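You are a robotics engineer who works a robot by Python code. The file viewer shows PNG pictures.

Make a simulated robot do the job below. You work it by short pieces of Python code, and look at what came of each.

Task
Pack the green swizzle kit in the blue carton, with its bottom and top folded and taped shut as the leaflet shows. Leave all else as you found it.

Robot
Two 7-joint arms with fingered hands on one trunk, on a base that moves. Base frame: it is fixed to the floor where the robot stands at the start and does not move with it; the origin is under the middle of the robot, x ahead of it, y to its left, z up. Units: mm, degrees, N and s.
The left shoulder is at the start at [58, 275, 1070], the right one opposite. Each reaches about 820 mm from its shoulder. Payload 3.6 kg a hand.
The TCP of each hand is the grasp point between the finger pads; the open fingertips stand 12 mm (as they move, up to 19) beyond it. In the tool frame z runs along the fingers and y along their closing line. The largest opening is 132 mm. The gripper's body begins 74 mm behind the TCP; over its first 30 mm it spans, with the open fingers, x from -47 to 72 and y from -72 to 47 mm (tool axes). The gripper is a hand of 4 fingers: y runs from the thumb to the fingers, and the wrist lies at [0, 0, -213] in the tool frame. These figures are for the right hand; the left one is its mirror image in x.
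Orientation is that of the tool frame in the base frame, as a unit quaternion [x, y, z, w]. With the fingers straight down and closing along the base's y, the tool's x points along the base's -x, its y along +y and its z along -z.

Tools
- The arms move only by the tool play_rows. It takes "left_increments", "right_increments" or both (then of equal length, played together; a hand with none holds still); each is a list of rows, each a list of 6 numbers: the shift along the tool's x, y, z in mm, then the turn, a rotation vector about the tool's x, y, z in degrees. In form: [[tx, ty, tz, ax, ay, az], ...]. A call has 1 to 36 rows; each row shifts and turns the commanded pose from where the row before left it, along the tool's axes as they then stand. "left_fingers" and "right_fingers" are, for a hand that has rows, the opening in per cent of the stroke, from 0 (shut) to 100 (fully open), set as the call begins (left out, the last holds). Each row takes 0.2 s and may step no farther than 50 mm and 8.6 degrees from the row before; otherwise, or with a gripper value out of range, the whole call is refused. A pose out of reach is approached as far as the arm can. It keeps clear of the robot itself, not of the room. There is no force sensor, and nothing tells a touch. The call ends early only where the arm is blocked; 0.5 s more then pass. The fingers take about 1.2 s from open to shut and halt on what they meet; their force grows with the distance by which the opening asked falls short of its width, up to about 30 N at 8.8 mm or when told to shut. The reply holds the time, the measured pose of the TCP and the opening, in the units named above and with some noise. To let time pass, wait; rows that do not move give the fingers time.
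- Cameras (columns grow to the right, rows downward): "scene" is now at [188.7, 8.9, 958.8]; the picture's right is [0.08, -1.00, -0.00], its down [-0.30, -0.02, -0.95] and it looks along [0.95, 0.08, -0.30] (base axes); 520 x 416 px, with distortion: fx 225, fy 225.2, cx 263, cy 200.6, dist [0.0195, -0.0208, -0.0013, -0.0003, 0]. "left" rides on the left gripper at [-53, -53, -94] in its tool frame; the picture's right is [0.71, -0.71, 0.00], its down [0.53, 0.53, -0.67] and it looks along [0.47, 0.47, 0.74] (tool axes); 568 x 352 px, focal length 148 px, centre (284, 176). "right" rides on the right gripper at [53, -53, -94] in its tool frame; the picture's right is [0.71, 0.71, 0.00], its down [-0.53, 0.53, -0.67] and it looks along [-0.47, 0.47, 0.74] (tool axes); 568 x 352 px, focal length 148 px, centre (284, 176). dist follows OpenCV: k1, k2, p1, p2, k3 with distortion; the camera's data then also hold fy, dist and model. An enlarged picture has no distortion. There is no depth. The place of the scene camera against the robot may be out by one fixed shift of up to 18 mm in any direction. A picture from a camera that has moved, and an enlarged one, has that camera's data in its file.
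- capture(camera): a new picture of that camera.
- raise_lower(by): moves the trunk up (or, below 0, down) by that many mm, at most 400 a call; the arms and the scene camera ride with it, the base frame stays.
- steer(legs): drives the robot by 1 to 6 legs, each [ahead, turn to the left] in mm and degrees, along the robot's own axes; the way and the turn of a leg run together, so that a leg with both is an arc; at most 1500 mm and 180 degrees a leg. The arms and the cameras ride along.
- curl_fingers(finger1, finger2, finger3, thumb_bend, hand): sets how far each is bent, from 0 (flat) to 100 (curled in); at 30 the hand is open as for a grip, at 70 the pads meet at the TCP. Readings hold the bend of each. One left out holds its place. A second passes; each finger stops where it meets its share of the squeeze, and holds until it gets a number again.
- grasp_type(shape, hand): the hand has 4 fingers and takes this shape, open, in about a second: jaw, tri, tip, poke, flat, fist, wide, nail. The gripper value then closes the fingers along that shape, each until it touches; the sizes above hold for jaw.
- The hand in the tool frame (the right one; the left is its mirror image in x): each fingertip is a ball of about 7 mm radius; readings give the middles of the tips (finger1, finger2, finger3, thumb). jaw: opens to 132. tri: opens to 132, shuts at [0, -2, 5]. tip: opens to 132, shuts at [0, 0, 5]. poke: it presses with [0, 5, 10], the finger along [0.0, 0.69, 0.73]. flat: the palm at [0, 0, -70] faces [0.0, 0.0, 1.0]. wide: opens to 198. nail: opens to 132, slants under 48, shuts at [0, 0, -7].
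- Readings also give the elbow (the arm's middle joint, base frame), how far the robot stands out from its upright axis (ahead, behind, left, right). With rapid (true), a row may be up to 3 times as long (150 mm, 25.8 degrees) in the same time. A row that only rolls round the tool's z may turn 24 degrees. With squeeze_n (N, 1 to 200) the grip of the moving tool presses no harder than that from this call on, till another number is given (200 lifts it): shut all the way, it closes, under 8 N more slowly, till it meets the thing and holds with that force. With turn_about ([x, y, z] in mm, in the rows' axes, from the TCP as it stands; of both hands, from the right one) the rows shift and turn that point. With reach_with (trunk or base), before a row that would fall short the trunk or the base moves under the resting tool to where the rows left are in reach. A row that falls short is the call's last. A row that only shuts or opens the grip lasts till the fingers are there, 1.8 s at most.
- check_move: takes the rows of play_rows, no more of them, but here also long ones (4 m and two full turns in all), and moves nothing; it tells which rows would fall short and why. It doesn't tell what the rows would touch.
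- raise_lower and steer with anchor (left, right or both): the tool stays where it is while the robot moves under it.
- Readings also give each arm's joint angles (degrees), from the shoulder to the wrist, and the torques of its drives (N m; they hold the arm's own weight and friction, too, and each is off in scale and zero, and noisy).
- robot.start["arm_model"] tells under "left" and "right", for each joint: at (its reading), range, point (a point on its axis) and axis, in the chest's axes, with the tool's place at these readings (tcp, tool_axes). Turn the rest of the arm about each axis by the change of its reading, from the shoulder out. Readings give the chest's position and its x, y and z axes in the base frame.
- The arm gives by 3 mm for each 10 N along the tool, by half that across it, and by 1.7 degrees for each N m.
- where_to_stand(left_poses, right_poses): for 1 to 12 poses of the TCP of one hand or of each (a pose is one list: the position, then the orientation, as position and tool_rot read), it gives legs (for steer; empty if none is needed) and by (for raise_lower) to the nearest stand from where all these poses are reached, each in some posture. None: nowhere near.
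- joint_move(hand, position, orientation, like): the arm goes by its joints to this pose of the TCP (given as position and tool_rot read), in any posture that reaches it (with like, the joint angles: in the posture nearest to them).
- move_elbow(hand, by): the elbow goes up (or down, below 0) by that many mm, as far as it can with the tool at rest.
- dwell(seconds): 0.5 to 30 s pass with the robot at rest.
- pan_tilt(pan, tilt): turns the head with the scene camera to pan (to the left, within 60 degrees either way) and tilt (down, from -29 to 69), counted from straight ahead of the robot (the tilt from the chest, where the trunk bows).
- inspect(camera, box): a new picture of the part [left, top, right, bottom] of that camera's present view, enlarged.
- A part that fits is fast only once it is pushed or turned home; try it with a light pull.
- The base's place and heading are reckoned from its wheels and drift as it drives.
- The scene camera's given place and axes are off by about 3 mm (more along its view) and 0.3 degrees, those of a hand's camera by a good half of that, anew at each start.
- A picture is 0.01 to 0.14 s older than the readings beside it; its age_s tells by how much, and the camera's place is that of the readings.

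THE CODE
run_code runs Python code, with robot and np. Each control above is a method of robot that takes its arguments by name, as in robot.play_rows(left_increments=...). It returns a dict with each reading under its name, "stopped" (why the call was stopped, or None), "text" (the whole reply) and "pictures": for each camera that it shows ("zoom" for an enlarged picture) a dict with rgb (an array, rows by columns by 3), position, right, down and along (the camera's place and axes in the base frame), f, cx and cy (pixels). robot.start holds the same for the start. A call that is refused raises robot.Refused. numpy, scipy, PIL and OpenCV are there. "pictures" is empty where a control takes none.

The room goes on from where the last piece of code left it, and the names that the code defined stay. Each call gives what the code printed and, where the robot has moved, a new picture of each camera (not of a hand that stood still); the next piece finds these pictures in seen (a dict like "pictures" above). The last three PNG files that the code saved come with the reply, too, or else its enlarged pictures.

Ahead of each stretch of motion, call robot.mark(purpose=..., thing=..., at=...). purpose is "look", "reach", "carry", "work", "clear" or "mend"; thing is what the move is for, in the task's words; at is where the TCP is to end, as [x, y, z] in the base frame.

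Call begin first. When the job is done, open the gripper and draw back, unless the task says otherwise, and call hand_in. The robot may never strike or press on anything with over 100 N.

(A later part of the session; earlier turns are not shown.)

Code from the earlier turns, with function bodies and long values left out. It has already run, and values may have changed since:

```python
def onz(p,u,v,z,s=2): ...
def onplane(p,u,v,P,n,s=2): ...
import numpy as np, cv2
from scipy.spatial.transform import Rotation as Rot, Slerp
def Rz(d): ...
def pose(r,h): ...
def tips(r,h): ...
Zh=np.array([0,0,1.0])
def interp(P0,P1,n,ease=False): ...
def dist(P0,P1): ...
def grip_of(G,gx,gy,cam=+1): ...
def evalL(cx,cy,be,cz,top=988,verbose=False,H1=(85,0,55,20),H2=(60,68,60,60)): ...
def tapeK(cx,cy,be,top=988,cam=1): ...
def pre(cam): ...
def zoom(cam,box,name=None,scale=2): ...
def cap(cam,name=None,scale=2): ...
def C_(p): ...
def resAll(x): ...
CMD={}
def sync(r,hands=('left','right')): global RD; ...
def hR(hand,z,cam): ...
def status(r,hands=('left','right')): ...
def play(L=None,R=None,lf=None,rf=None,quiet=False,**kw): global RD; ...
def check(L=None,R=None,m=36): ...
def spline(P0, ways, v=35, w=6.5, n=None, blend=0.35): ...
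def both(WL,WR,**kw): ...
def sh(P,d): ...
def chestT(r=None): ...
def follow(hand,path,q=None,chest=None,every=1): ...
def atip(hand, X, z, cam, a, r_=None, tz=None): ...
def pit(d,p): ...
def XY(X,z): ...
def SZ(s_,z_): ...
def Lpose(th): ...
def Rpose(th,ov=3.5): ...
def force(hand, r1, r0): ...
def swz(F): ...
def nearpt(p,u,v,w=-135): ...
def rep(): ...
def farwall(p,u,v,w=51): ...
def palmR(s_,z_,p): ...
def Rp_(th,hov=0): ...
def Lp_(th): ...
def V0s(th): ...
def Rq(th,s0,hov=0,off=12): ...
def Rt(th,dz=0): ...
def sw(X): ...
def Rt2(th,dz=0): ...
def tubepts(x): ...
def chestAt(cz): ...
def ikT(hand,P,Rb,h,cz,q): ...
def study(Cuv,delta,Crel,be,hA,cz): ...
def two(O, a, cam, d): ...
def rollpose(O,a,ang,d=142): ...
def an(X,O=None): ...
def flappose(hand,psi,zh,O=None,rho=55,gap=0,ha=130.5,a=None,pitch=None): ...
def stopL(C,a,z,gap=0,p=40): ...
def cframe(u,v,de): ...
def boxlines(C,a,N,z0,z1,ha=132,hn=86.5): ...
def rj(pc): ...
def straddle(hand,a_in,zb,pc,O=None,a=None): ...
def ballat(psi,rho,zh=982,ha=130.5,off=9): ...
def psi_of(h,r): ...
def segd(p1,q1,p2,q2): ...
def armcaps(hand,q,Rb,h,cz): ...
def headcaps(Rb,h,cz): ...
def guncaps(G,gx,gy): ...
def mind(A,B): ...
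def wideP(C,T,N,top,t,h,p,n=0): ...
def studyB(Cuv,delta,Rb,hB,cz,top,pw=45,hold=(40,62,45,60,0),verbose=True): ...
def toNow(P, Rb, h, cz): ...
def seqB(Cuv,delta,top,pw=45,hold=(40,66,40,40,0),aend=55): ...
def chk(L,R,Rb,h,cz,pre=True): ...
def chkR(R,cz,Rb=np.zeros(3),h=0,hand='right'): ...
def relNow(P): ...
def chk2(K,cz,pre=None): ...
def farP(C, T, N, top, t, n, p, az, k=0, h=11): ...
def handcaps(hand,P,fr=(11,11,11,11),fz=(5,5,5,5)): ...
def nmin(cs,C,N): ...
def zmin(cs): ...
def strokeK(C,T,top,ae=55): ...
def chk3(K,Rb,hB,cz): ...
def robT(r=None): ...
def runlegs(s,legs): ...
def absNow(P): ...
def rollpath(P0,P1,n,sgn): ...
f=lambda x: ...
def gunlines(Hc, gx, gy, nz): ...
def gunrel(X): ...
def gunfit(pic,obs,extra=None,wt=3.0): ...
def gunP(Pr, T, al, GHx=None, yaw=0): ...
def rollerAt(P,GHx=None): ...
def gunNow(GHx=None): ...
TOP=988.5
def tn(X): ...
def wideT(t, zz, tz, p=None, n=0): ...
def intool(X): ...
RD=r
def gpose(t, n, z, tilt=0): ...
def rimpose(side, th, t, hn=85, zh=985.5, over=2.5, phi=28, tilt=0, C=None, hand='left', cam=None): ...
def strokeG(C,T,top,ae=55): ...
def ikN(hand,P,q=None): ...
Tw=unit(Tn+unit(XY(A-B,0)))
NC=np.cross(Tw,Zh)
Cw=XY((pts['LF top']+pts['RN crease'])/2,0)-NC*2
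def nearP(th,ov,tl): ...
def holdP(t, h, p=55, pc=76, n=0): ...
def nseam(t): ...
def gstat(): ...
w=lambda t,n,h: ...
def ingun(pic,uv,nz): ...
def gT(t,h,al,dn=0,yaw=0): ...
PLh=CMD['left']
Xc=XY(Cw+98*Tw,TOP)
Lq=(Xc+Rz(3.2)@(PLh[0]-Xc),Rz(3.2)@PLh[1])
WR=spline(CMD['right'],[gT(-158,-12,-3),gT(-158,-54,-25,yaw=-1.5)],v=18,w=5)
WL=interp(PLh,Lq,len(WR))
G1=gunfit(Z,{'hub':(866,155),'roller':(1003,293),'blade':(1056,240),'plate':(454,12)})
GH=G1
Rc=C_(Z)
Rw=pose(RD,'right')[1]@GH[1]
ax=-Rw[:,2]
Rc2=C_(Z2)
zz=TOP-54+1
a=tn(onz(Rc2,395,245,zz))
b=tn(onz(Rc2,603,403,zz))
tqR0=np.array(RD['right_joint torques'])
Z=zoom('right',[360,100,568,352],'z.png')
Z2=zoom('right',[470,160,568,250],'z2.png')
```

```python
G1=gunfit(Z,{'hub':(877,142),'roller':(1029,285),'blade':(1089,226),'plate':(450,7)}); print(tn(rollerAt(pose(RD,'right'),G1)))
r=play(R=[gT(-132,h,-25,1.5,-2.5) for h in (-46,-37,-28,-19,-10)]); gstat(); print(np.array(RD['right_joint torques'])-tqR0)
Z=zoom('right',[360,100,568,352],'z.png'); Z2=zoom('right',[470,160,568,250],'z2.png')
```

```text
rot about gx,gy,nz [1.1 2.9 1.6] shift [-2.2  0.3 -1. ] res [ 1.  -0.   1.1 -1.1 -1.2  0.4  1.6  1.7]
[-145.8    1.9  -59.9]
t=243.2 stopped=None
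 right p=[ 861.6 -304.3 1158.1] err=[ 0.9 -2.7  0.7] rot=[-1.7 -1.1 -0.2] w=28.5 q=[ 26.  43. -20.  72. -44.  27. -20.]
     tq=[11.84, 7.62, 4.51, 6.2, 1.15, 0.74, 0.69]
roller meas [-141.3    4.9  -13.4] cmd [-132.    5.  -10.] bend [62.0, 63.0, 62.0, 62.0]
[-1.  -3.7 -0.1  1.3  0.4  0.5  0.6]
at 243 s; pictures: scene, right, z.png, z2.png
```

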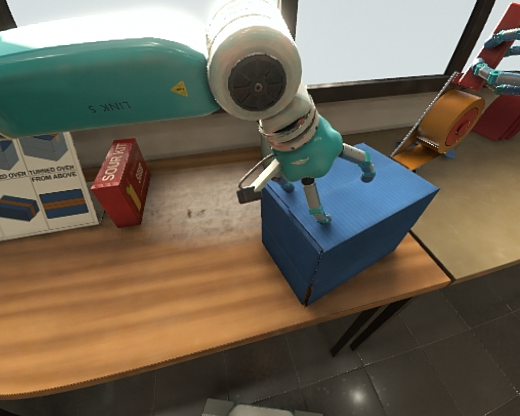

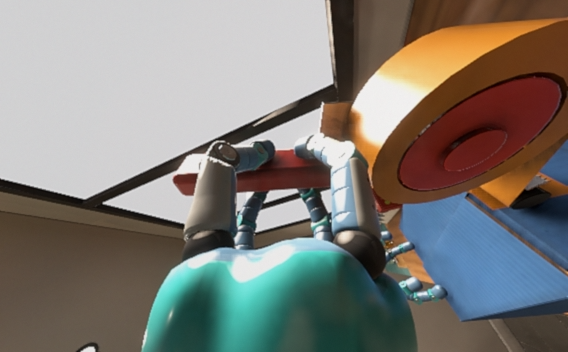

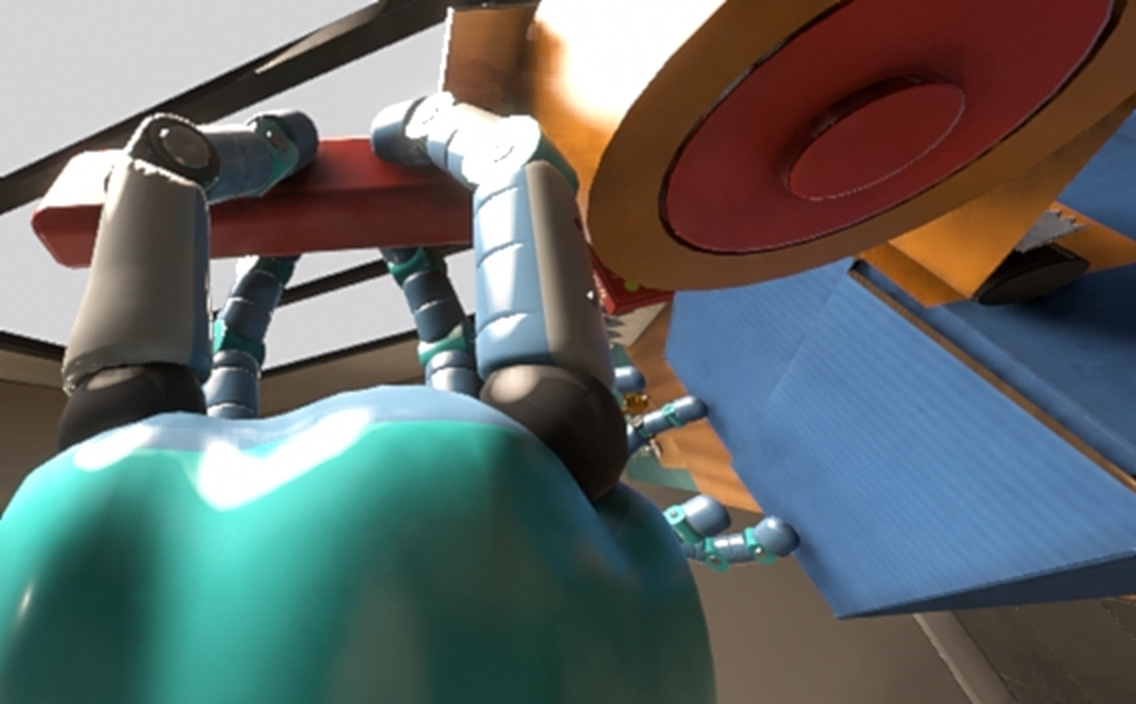

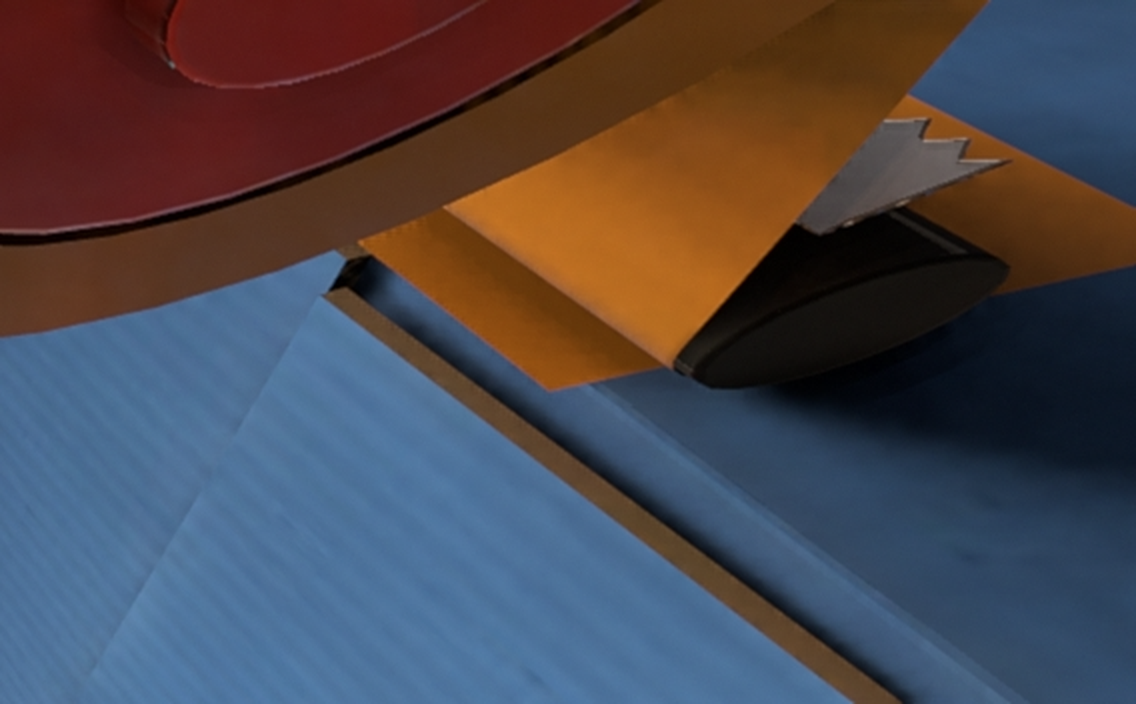

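```python
Rc2=C_(Z2)
for uv in [(555,390),(1136,265),(1136,207),(910,97)]: print('tape',tn(onplane(Rc2,*uv,Cw-Tw*132.5,Tw)).round(1))
print('seam',tn(onz(Rc2,335,280,TOP)).round(1),tn(onz(Rc2,95,670,TOP)).round(1))
RR=12.3
def load(t,h,al,phi,Nn,Ft=1.5):
    # command (t,h) for the roller's middle so that it presses with Nn along the normal at angle phi
    a=np.radians(al-8.8); u=np.array([np.sin(a),np.cos(a)]); v=np.array([u[1],-u[0]]); f=np.radians(phi)
    F=Nn*np.array([-np.cos(f),np.sin(f)])+Ft*np.array([-np.sin(f),-np.cos(f)])
    d=0.22*u*(F@u)+2.2*v*(F@v); return t-d[0],h-d[1],al
def corner(c,phi): f=np.radians(phi); return c[0]-RR*np.cos(f),c[1]+RR*np.sin(f)
K=[load(-145,-7,-24,0,6.5)]+[load(*corner(c,ph),al,ph,n) for c,ph,al,n in [((-132.5,-4),20,-21,6.5),((-131,-2),42,-17,7),((-129,0),62,-13,8),((-128,0),80,-9,10)]]+[load(t,RR,al,90,12) for t,al in [(-122,-5),(-113,0),(-103,5),(-92,9)]]
print(np.round(K,1))
yaws=np.linspace(-2.5,0,len(K))
r=play(R=[gT(*k,1.0,y) for k,y in zip(K,yaws)]); gstat(); print(np.array(RD['right_joint torques']))
Z=zoom('right',[360,100,568,352],'z.png'); ZC=zoom('scene',[330,100,450,200],'z2.png'); PL=cap('left','l.png')
```

```text
tape [-132.5  -17.8   -2.8]
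tape [-132.5  -17.7  -56.5]
tape [-132.5  -11.3  -63.5]
tape [-132.5    8.8  -63.8]
seam [-127.5    5.5    0. ] [15.7  6.3  0. ]
[[-133.1    0.1  -24. ]
 [-133.4    5.3  -21. ]
 [-131.6    8.9  -17. ]
 [-129.3   11.2  -13. ]
 [-129.2   10.1   -9. ]
 [-124.4    9.    -5. ]
 [-113.4    9.6    0. ]
 [-101.3    9.8    5. ]
 [ -88.6    9.6    9. ]]
t=245.5 stopped=None
 right p=[ 778.2 -159.8 1215.6] err=[-1.6 -0.4  2.8] rot=[ 0.  -0.3  0. ] w=28.4 q=[ 42.  65. -63. 113. -48. -21. -25.]
     tq=[8.25, 9.66, 4.29, 1.43, -0.05, 0.09, -0.05]
roller meas [-88.6   4.3  12.4] cmd [-88.6   4.8   9.6] bend [62.0, 63.0, 62.0, 62.0]
[ 8.2  9.7  4.3  1.4 -0.1  0.1 -0.1]
at 245 s; pictures: scene, right, z.png, z2.png, l.png
```

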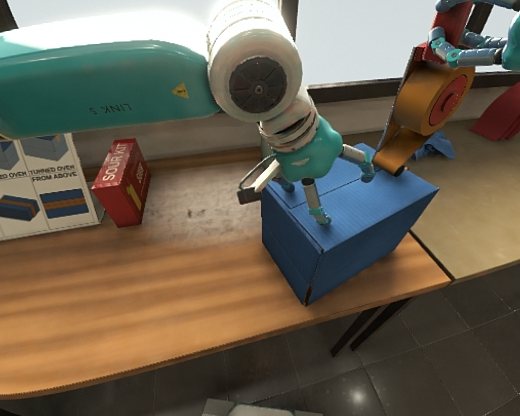

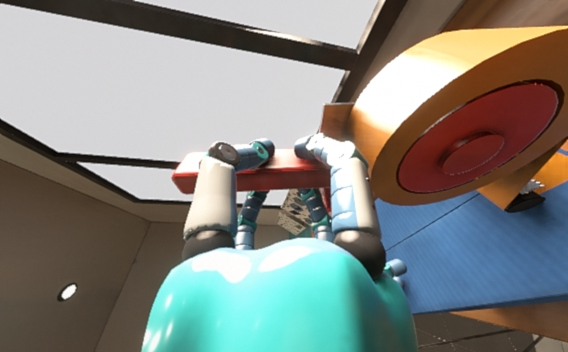

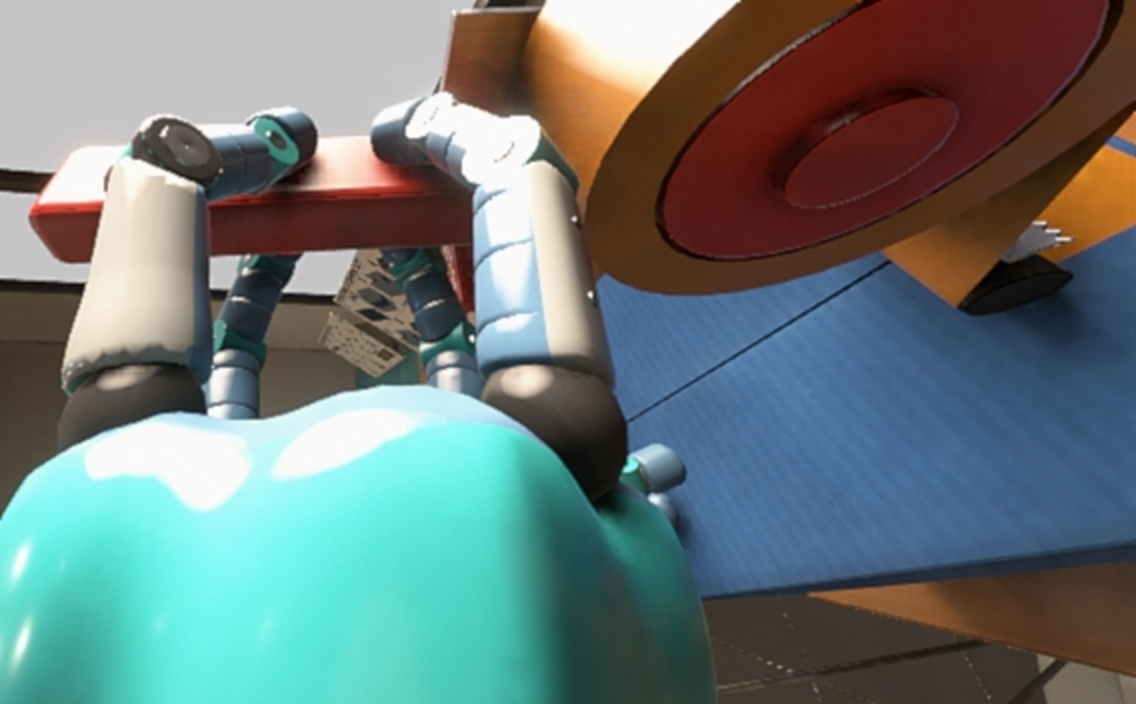

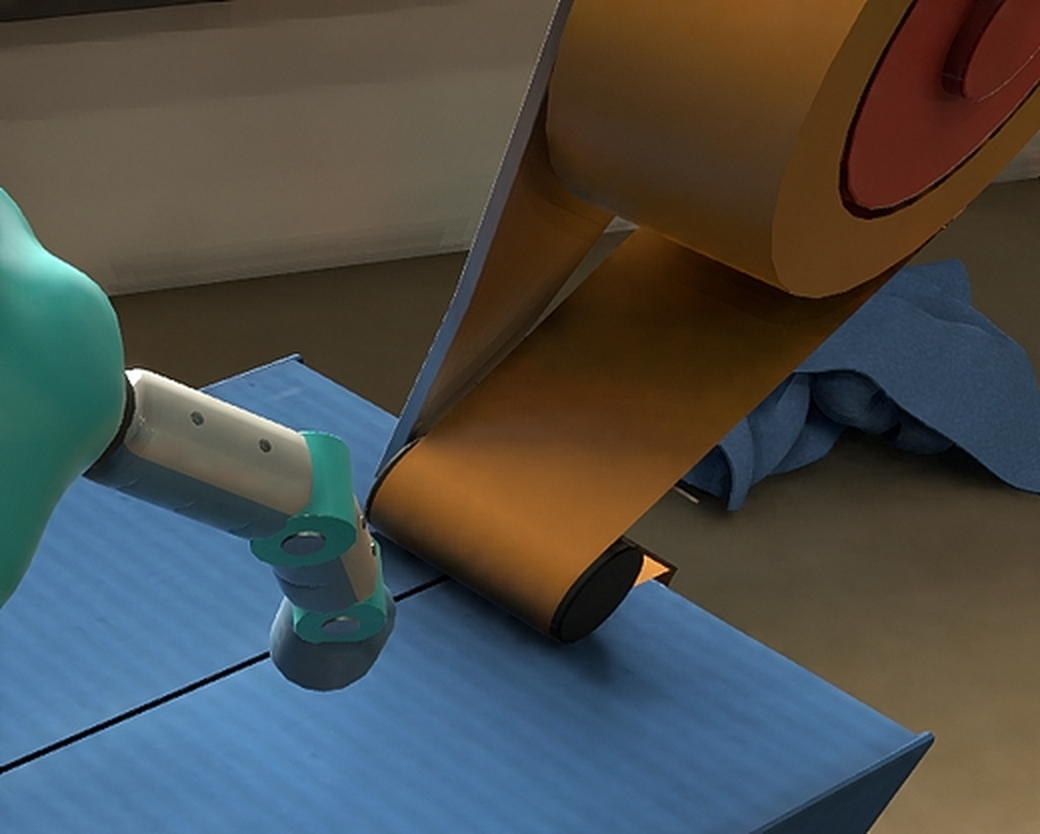

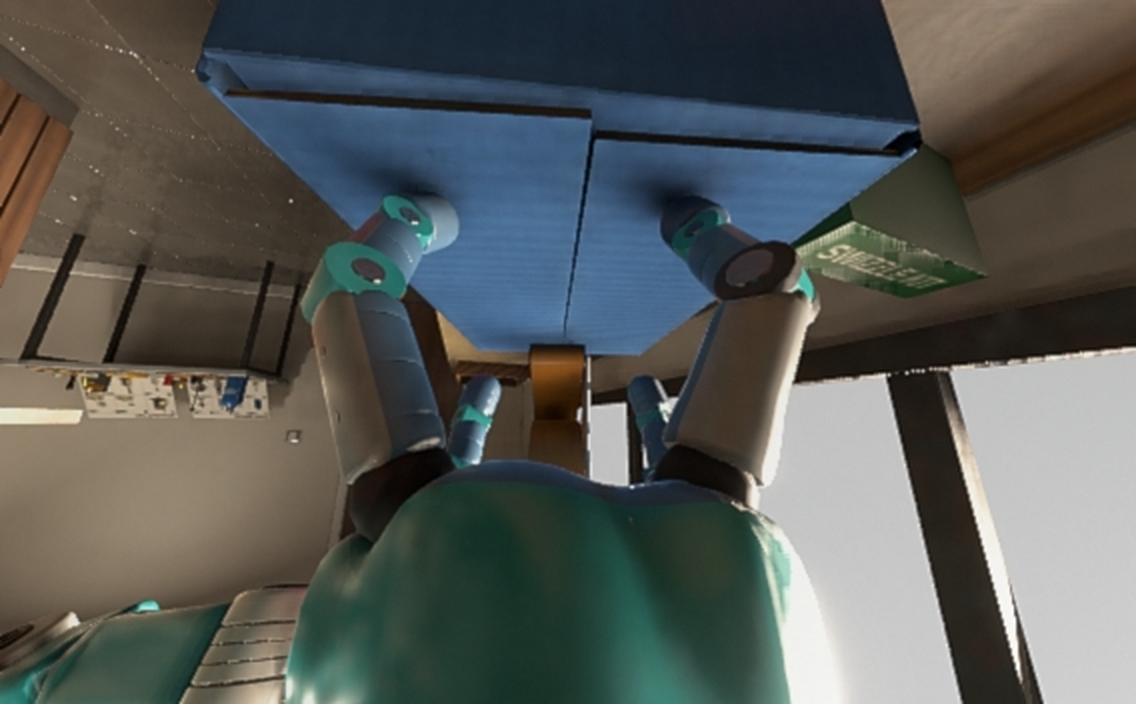

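```python
G1=gunfit(Z,{'hub':(872,152),'roller':(1019,292),'blade':(1072,240),'plate':(453,11)}); GH=G1; print(tn(rollerAt(pose(RD,'right'))),tn(rollerAt(CMD['right'])))
Rc=C_(Z); print('seam',tn(onz(Rc,885,265,TOP)).round(1),tn(onz(Rc,632,418,TOP)).round(1))
t0,n0,h0=tn(rollerAt(CMD['right']))
def gA(t,n,h,al,yaw=0):
    X=XY(Cw+t*Tw+n*NC,TOP+h); P=gunP(X,Tw,al); return (X+Rz(yaw)@(P[0]-X),Rz(yaw)@P[1])
W=[gA(t0+(-25-t0)*s,n0+4.5*s,h0-0.3,9+3*s) for s in np.linspace(0,1,6)[1:]]
r=play(R=W); gstat()
Z=zoom('right',[360,100,568,352],'z.png'); ZC=zoom('scene',[330,100,450,200],'z2.png'); PL=zoom('left',[240,130,330,220],'l.png')
```

```text
rot about gx,gy,nz [0.9 2.8 0.7] shift [-0.7  1.4 -0.7] res [ 0.2  0.4 -0.3  0.2  0.3 -1.   0.6  2.1]
[-90.7   2.7  12. ] [-90.7   3.2   9.3]
seam [-70.3   7.1   0. ] [93.8  8.2  0. ]
t=247.0 stopped=None
 right p=[ 741.2  -95.  1215.9] err=[-1.8 -1.4  3.8] rot=[-0.4 -0.6  0.1] w=28.5 q=[ 49.  61. -74. 122. -39. -37. -39.]
     tq=[7.18, 6.31, 2.4, 1.51, 0.33, 0.19, 0.12]
roller meas [-27.7   6.7  12.9] cmd [-25.    7.7   9. ] bend [62.0, 63.0, 62.0, 62.0]
at 247 s; pictures: scene, right, z.png, z2.png, l.png
```

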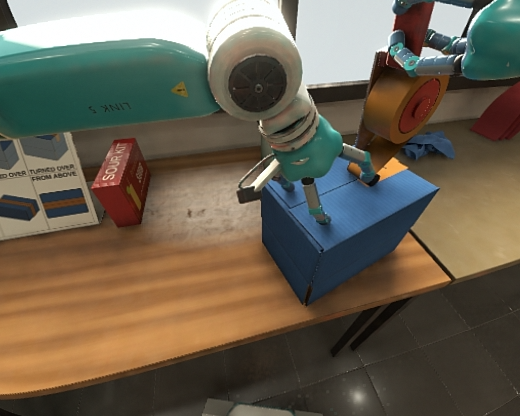

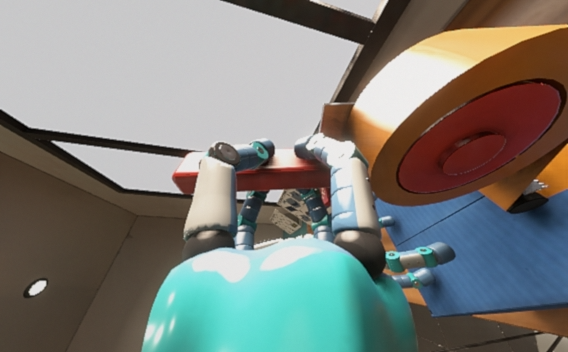

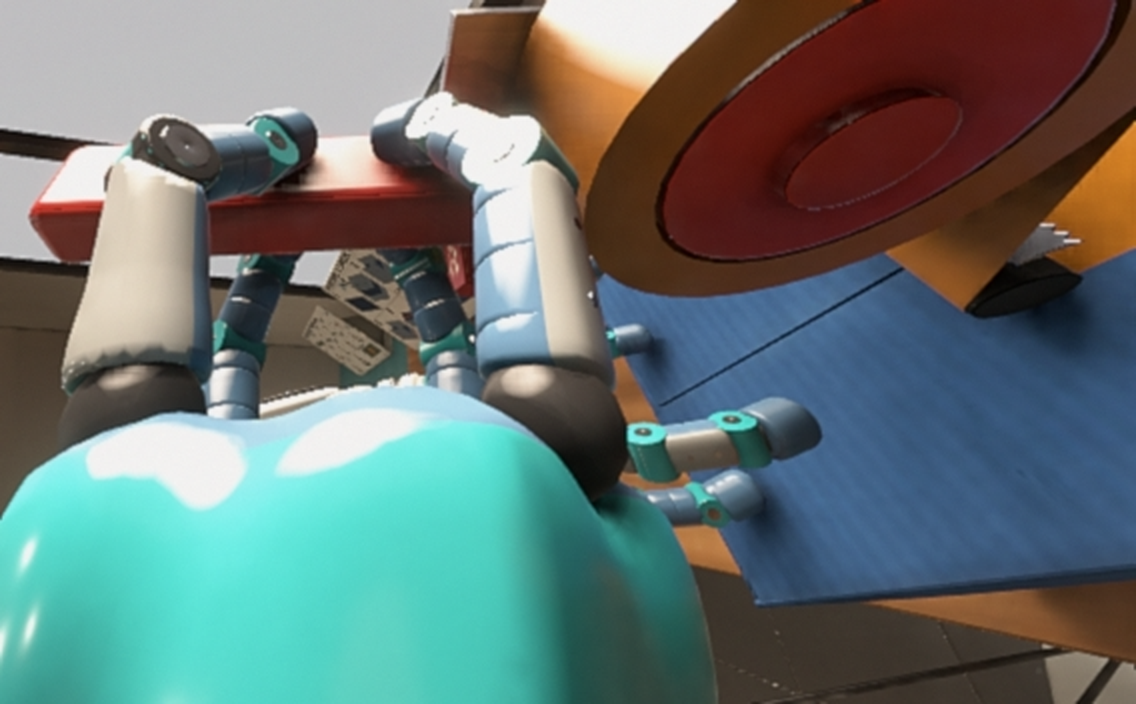

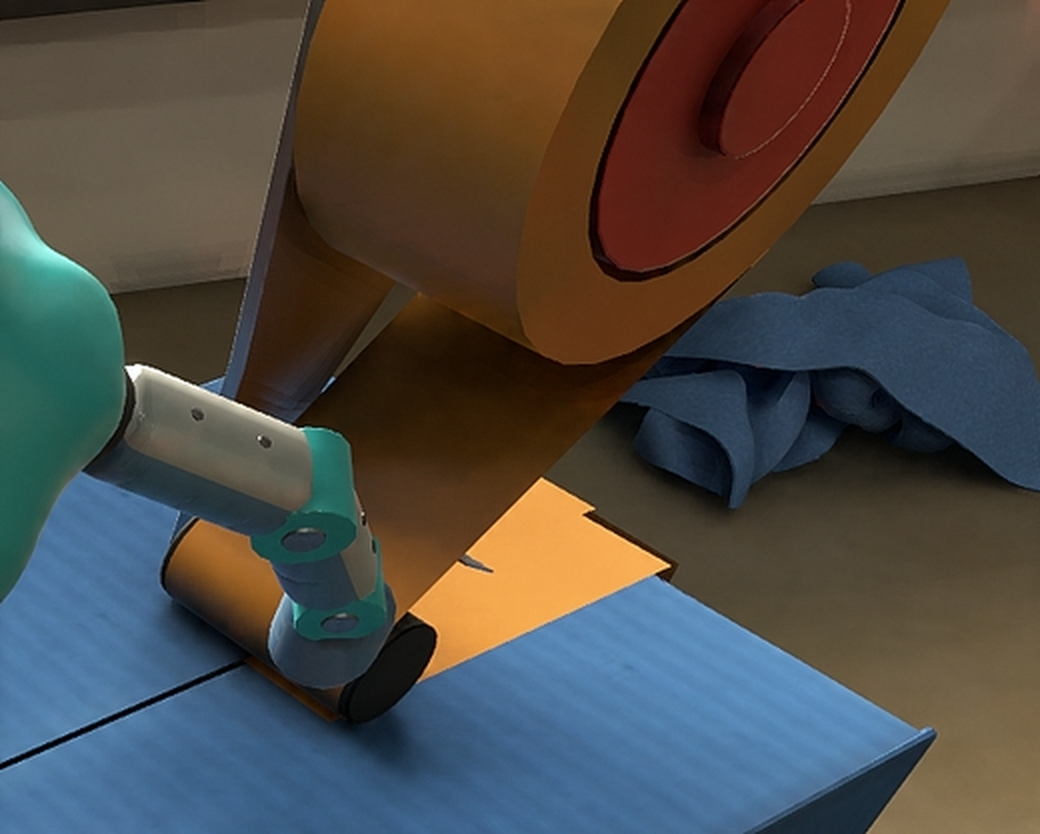

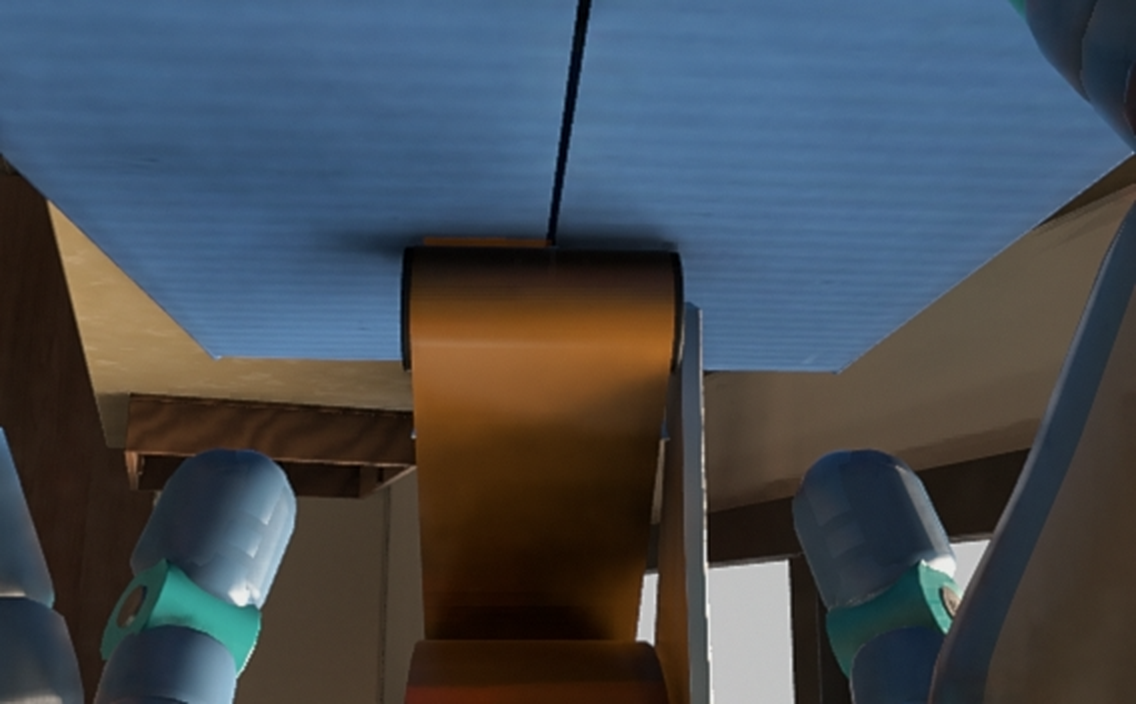

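```python
Q=farP(Cw,Tw,NC,TOP,98,69,50,45,h=7)
print(dist(CMD['left'],Q),ikN('left',Q,[60,20,-60,50,-80,70,20])[0].round())
W=spline(CMD['left'],[sh(CMD['left'],Zh*22+Tw*8),sh(Q,Zh*28),sh(Q,Zh*10)],v=25,w=8)
print(len(W))
Gn=[(a,b,c,d) for a,b,c,d in guncaps(CMD['right'][0],*(CMD['right'][1]@GH[1]).T[:2])]+handcaps('right',CMD['right'],(20,)*4)
print([mind(handcaps('left',P,(max(8,57-12*i),)*4),Gn)[0] for i,P in enumerate(W)])
print([zmin(handcaps('left',P,(max(8,57-12*i),)*4))[0] for i,P in enumerate(W)])
check(L=W+[Q])
```

```text
(np.float64(77.38709778884011), np.float64(95.44301639177453)) [ 57.  21. -66.  60. -79.  56.  15.]
14
[35, 38, 43, 51, 61, 64, 66, 68, 71, 75, 79, 83, 88, 90]
[998, 1005, 1010, 1015, 1020, 1019, 1019, 1018, 1017, 1016, 1015, 1014, 1009, 996]
every row is in reach (15 rows)
at 247 s; pictures: scene
```

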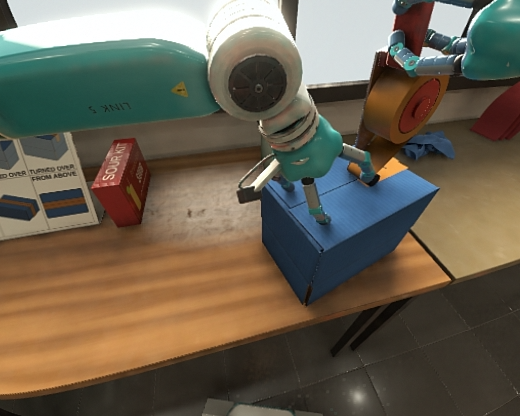

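```python
robot.mark(purpose='reach',thing='far long bottom flap of the blue carton',at=[float(x) for x in Q[0]])
r=play(L=W[:2])
r=play(L=W[2:]+[sh(Q,Zh*4),Q],lf=4)
print(np.array([tn(x) for x in tips(RD,'left')]).round(1)); gstat()
ZC=zoom('scene',[240,95,480,325],'z2.png'); PL=cap('left','l.png')
```

```text
t=247.9 stopped=None
 left p=[ 697.5  -15.  1038.2] err=[-1.9  0.9 -1.1] rot=[-0.   0.3  0. ] w=100.2 q=[  51.   20.  -65.   94. -139.   59.  155.]
     tq=[12.76, 2.2, 4.36, 3.45, -0.15, -0.26, 0.0]
t=251.2 stopped=None
 left p=[ 737.    38.  1004.5] err=[-3.7  1.9  0. ] rot=[-0.2  0.1 -0.3] w=5.0 q=[ 58.  23. -68.  62. -77.  54.  15.]
     tq=[14.24, 4.08, 2.85, 2.48, 0.09, 0.02, 0.09]
[[105.2  71.6   7.5]
 [109.4  60.4  11.7]
 [ 97.7  60.9  18. ]
 [ 94.3  73.3  13. ]]
roller meas [-26.1   6.2  12.8] cmd [-25.    7.7   9. ] bend [62.0, 63.0, 62.0, 62.0]
at 251 s; pictures: scene, left, z2.png, l.png
```

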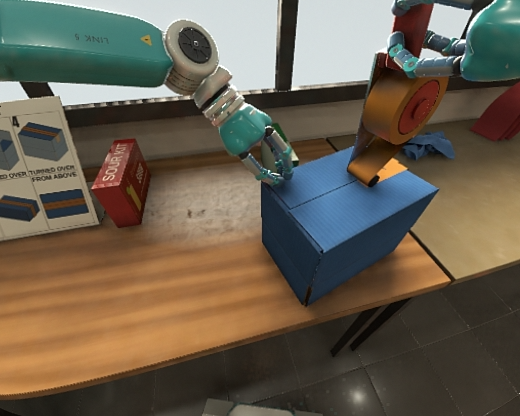

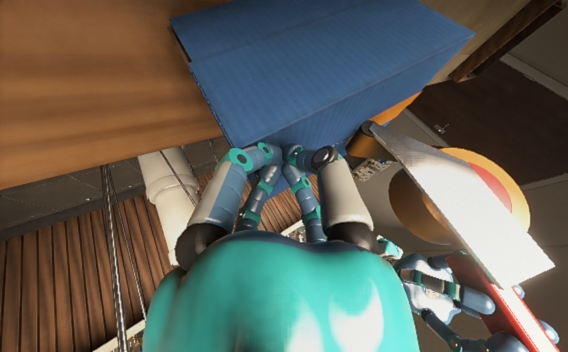

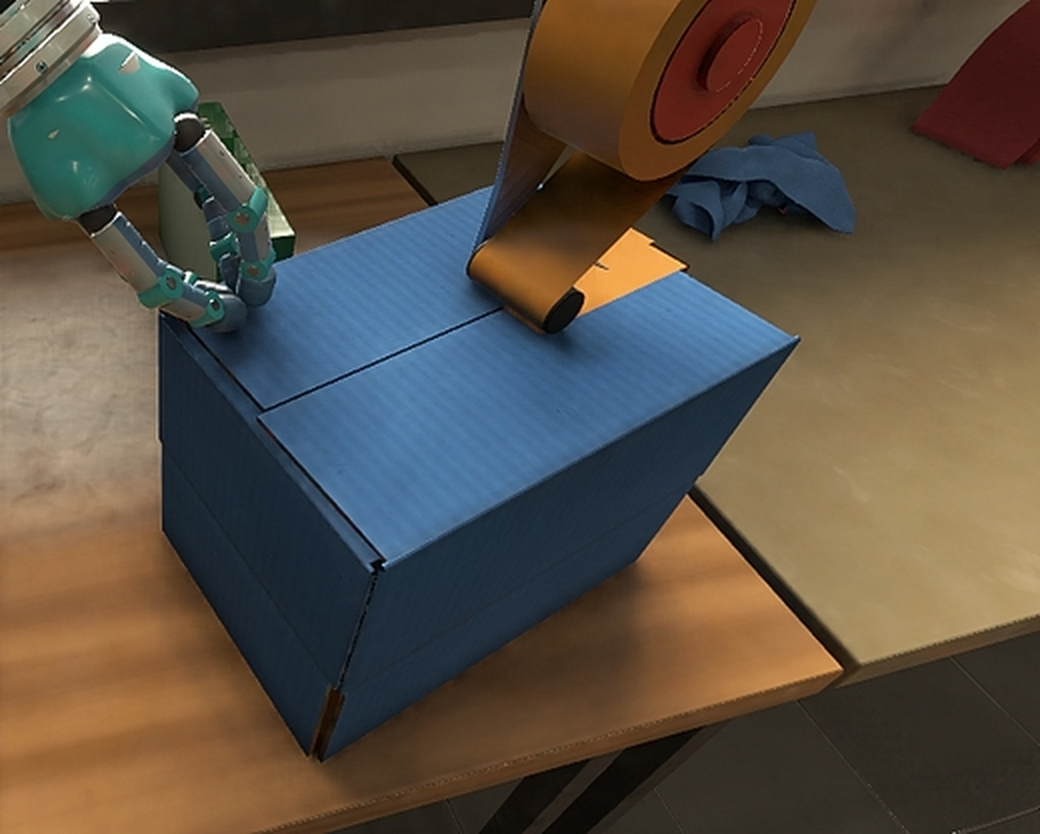

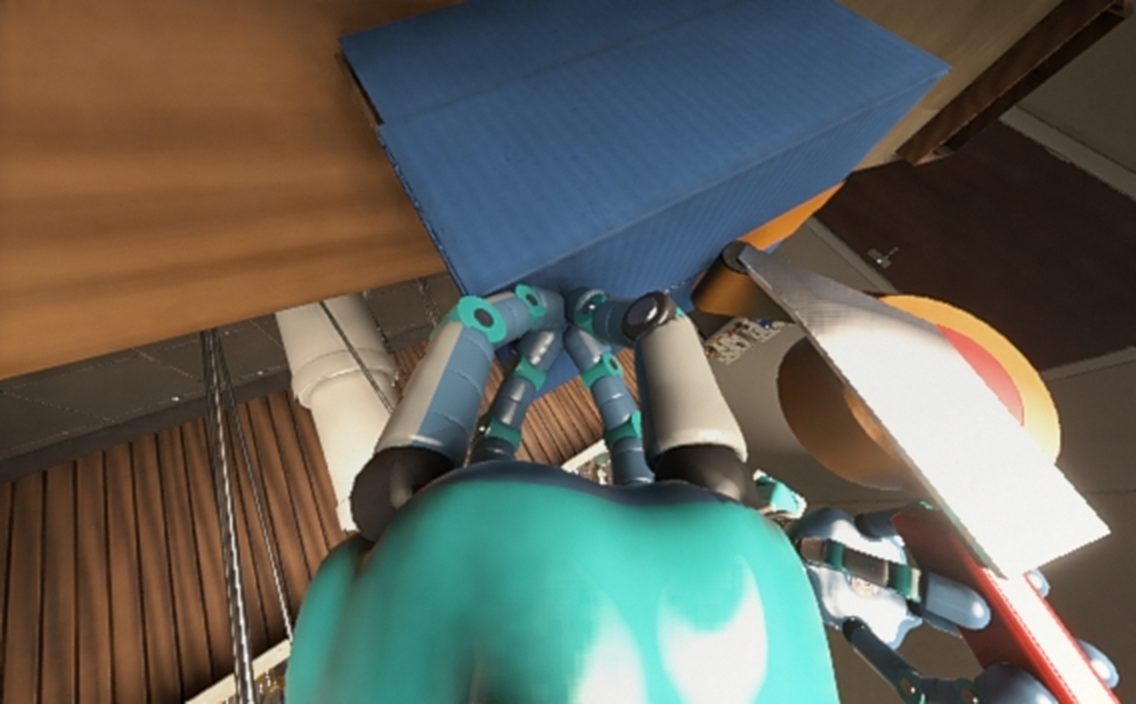

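```python
Q=farP(Cw,Tw,NC,TOP,52,70,50,45,h=1.5)
print(ikN('left',Q)[0].round())
WLh=[sh(CMD['left'],Zh*5-Tw*12),sh(Q,Zh*12+Tw*10),sh(Q,Zh*7),sh(Q,Zh*3),Q]
def topK(t,al,Nn): return load(t,RR+0.3,al,90,Nn)
K=[topK(t,al,n) for t,al,n in [(-10,14,15),(8,18,14),(26,22,13),(44,27,12),(62,32,11),(80,37,10),(96,42,9),(110,46,8.5),(120,49,8)]]
print(np.round(K,1))
WRg=[gA(t,8.0+0.006*t,h,al) for t,h,al in K]
Kend=[gA(150,9,-5,52),gA(142,9,-62,52),gA(142,9,-62,22)]
check(L=WLh+[Q]*12,R=[CMD['right']]*5+WRg+Kend)
```

```text
[ 64.  10. -69.  38. -70.  57.   5.]
[[ -4.    8.8  14. ]
 [ 15.6   8.3  18. ]
 [ 34.9   7.7  22. ]
 [ 54.1   6.8  27. ]
 [ 72.7   5.7  32. ]
 [ 90.9   4.7  37. ]
 [106.6   3.9  42. ]
 [120.3   3.1  46. ]
 [129.9   2.8  49. ]]
every row is in reach (17 rows)
at 251 s; pictures: scene
```

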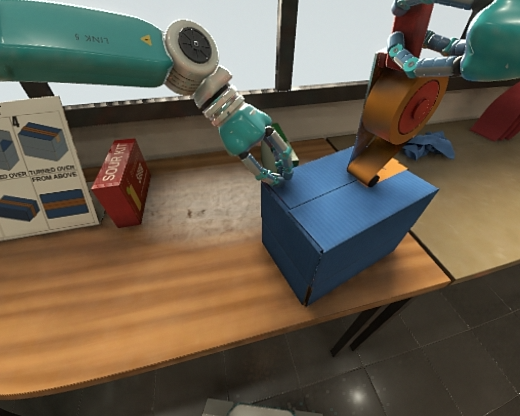

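```python
r=play(L=WLh); print(np.array([tn(x) for x in tips(RD,'left')]).round(1))
def topK(t,al,Nn): return load(t,RR+0.3,al,90,Nn,0.8)
K=[topK(t,al,n) for t,al,n in [(-10,14,15),(8,17,14),(26,21,13),(44,25,12),(62,30,11),(80,35,10),(96,40,9),(108,44,8.5)]]
robot.mark(purpose='work',thing='tape on the bottom seam of the blue carton',at=[float(x) for x in gA(144,9,-60,52)[0]])
r=play(R=[gA(t,8.3+0.008*t,h,al) for t,h,al in K]); gstat()
ZC=zoom('scene',[240,95,480,325],'z2.png'); PL=cap('left','l.png');Z=zoom('right',[360,100,568,352],'z.png')
```

```text
t=252.8 stopped=None
 left p=[ 762.5   -0.7 1002.3] err=[-3.1  1.9  3.3] rot=[ 0.  -0.   0.1] w=5.1 q=[ 62.  11. -66.  42. -74.  57.   8.]
     tq=[12.07, 3.43, 0.95, 1.39, -0.34, -0.17, 0.07]
[[58.1 72.5  7.5]
 [62.3 61.5  8.4]
 [51.3 62.5 15.7]
 [48.  75.  10.8]]
t=255.1 stopped=None
 right p=[ 607.5  125.8 1167.4] err=[-4.6  1.9 -0.5] rot=[-1.6 -1.5 -0. ] w=28.3 q=[ 53.  18. -95. 120. -40. -81. -89.]
     tq=[5.77, -1.32, 2.88, 2.96, 0.57, 0.17, 0.8]
roller meas [114.6   7.5   8.8] cmd [117.2   9.2   4.4] bend [62.0, 63.0, 62.0, 62.0]
at 255 s; pictures: scene, right, left, z2.png, l.png, z.png
```

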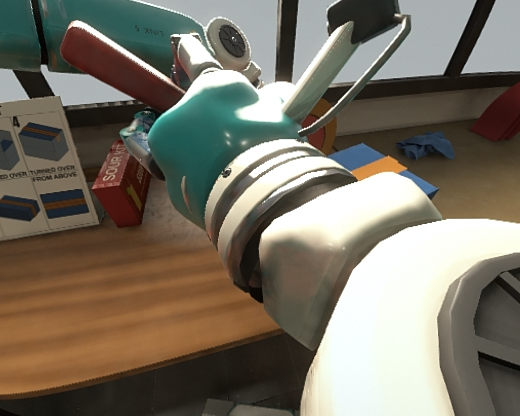

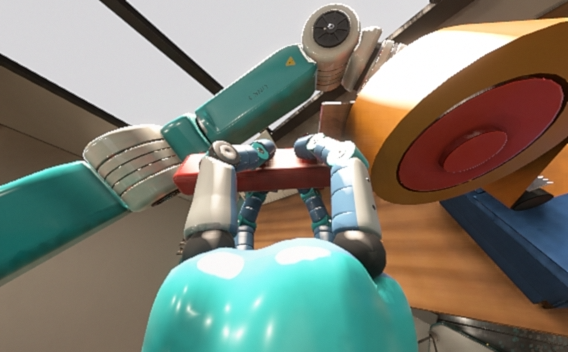

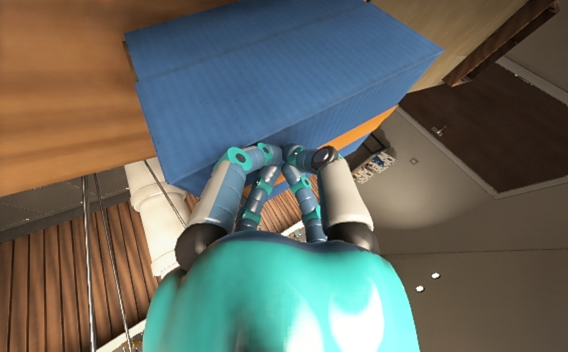

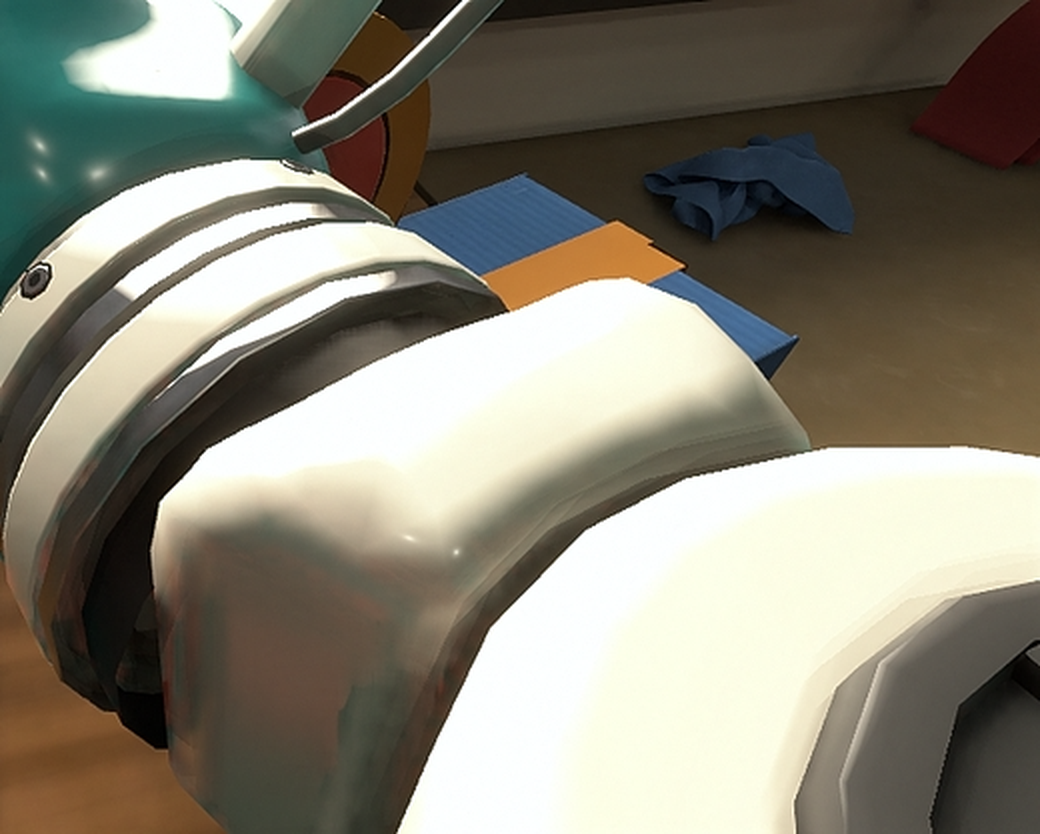

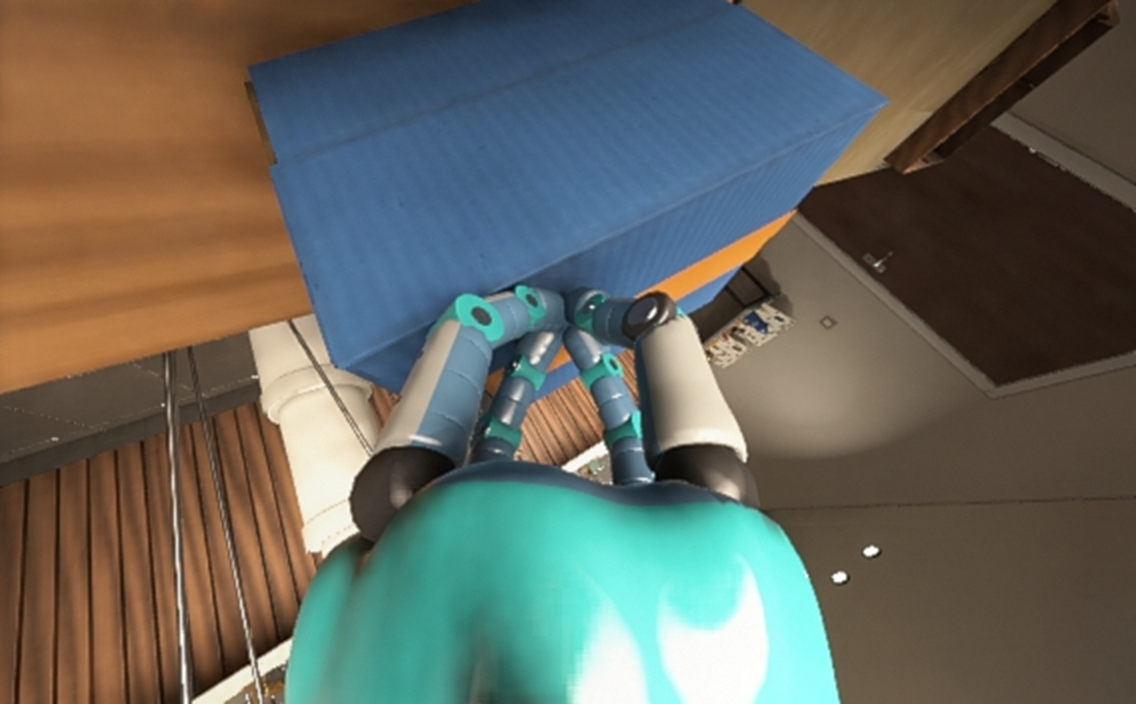

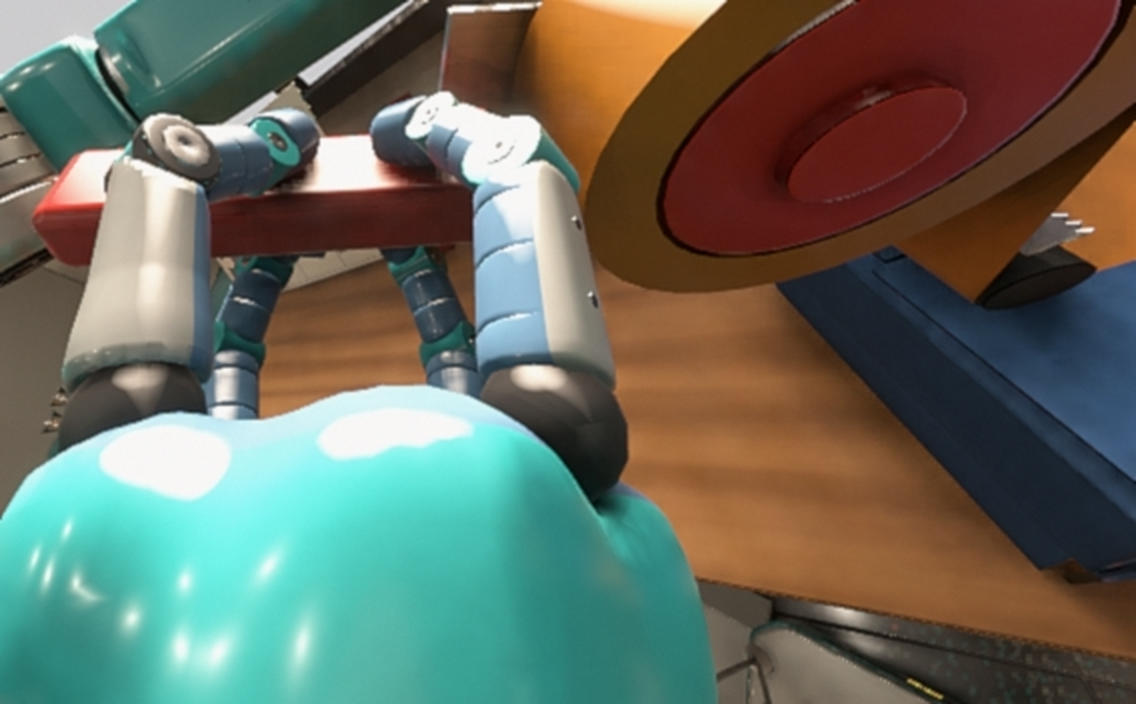

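```python
G1=gunfit(Z,{'hub':(878,143),'roller':(1037,285),'blade':(1093,230),'plate':(448,7)}); print(tn(rollerAt(pose(RD,'right'),G1)))
Rc=C_(Z)
for nm,uv,z in [('near flap end a',(875,258),TOP),('b',(1136,495),TOP),('seam',(895,248),TOP),('wall edge a',(852,265),982.5),('wall edge b',(1120,540),982.5)]: print(nm,tn(onz(Rc,*uv,z)).round(1))
K=[topK(119,47,8)]+[load(*corner(c,ph),al,ph,n,0.8) for c,ph,al,n in [((127.5,0),92,49,8),((128,0),110,51,9),((129,-1),130,52,10),((131,-3),150,53,8),((131.5,-5),168,54,7)]]+[load(131.5+RR,h,55,180,7,0.8) for h in (-9,-18,-28)]
print(np.round(K,1))
yaws=np.interp(np.arange(len(K)),[0,6],[0,-2.7])
WC=[gA(t,9.3,h,al,y) for (t,h,al),y in zip(K,yaws)]
tw,hw,_=load(131.5+RR,-62,55,180,7,0.8)
check(R=WC+[gA(tw,9.3,hw,55,-2.7),gA(tw,9.3,hw,22,-2.7)])
```

```text
rot about gx,gy,nz [1.4 2.4 2.3] shift [ 0.3  2.9 -0.4] res [-0.8  1.1  0.2 -0.3  0.4 -0.9  0.2  2.6]
[108.2   5.8  12.8]
near flap end a [124.4   9.7   0. ]
b [130.8 -68.3   0. ]
seam [117.8  10.6   0. ]
wall edge a [129.7  12.8  -6. ]
wall edge b [139.5 -76.1  -6. ]
[[127.9   4.   47. ]
 [136.5   3.4  49. ]
 [137.8   4.1  51. ]
 [137.6   4.8  52. ]
 [138.2   4.1  53. ]
 [137.7   1.4  54. ]
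 [136.4  -3.1  55. ]
 [136.4 -12.1  55. ]
 [136.4 -22.1  55. ]]
every row is in reach (11 rows)
at 255 s; pictures: scene
```

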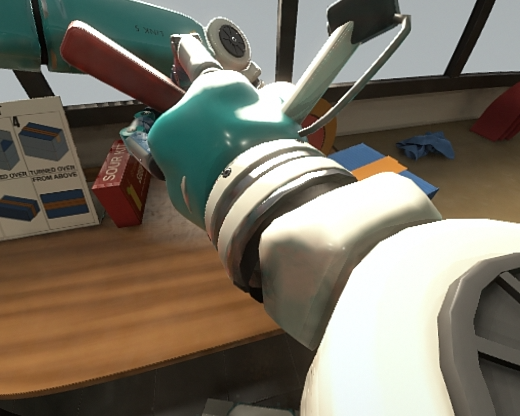

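```python
WC=[gA(t-1.5,11.5,h,al,y) for (t,h,al),y in zip(K,yaws)]
r=play(R=WC); gstat()
PL=cap('left','l.png');Z=zoom('right',[360,100,568,352],'z.png'); Z2=zoom('right',[470,150,568,250],'z2.png')
```

```text
t=257.4 stopped=None
 right p=[ 592.7  171.6 1119.7] err=[-2.2  1.   5.4] rot=[-3.9 -3.   0. ] w=28.2 q=[  51.    5. -101.  104.  -44.  -86.  -96.]
     tq=[2.47, 0.2, 2.05, 1.56, 1.59, 0.03, 1.66]
roller meas [125.   11.6  -3. ] cmd [134.9  11.5 -22.1] bend [61.0, 64.0, 61.0, 62.0]
at 257 s; pictures: scene, right, l.png, z.png, z2.png
```

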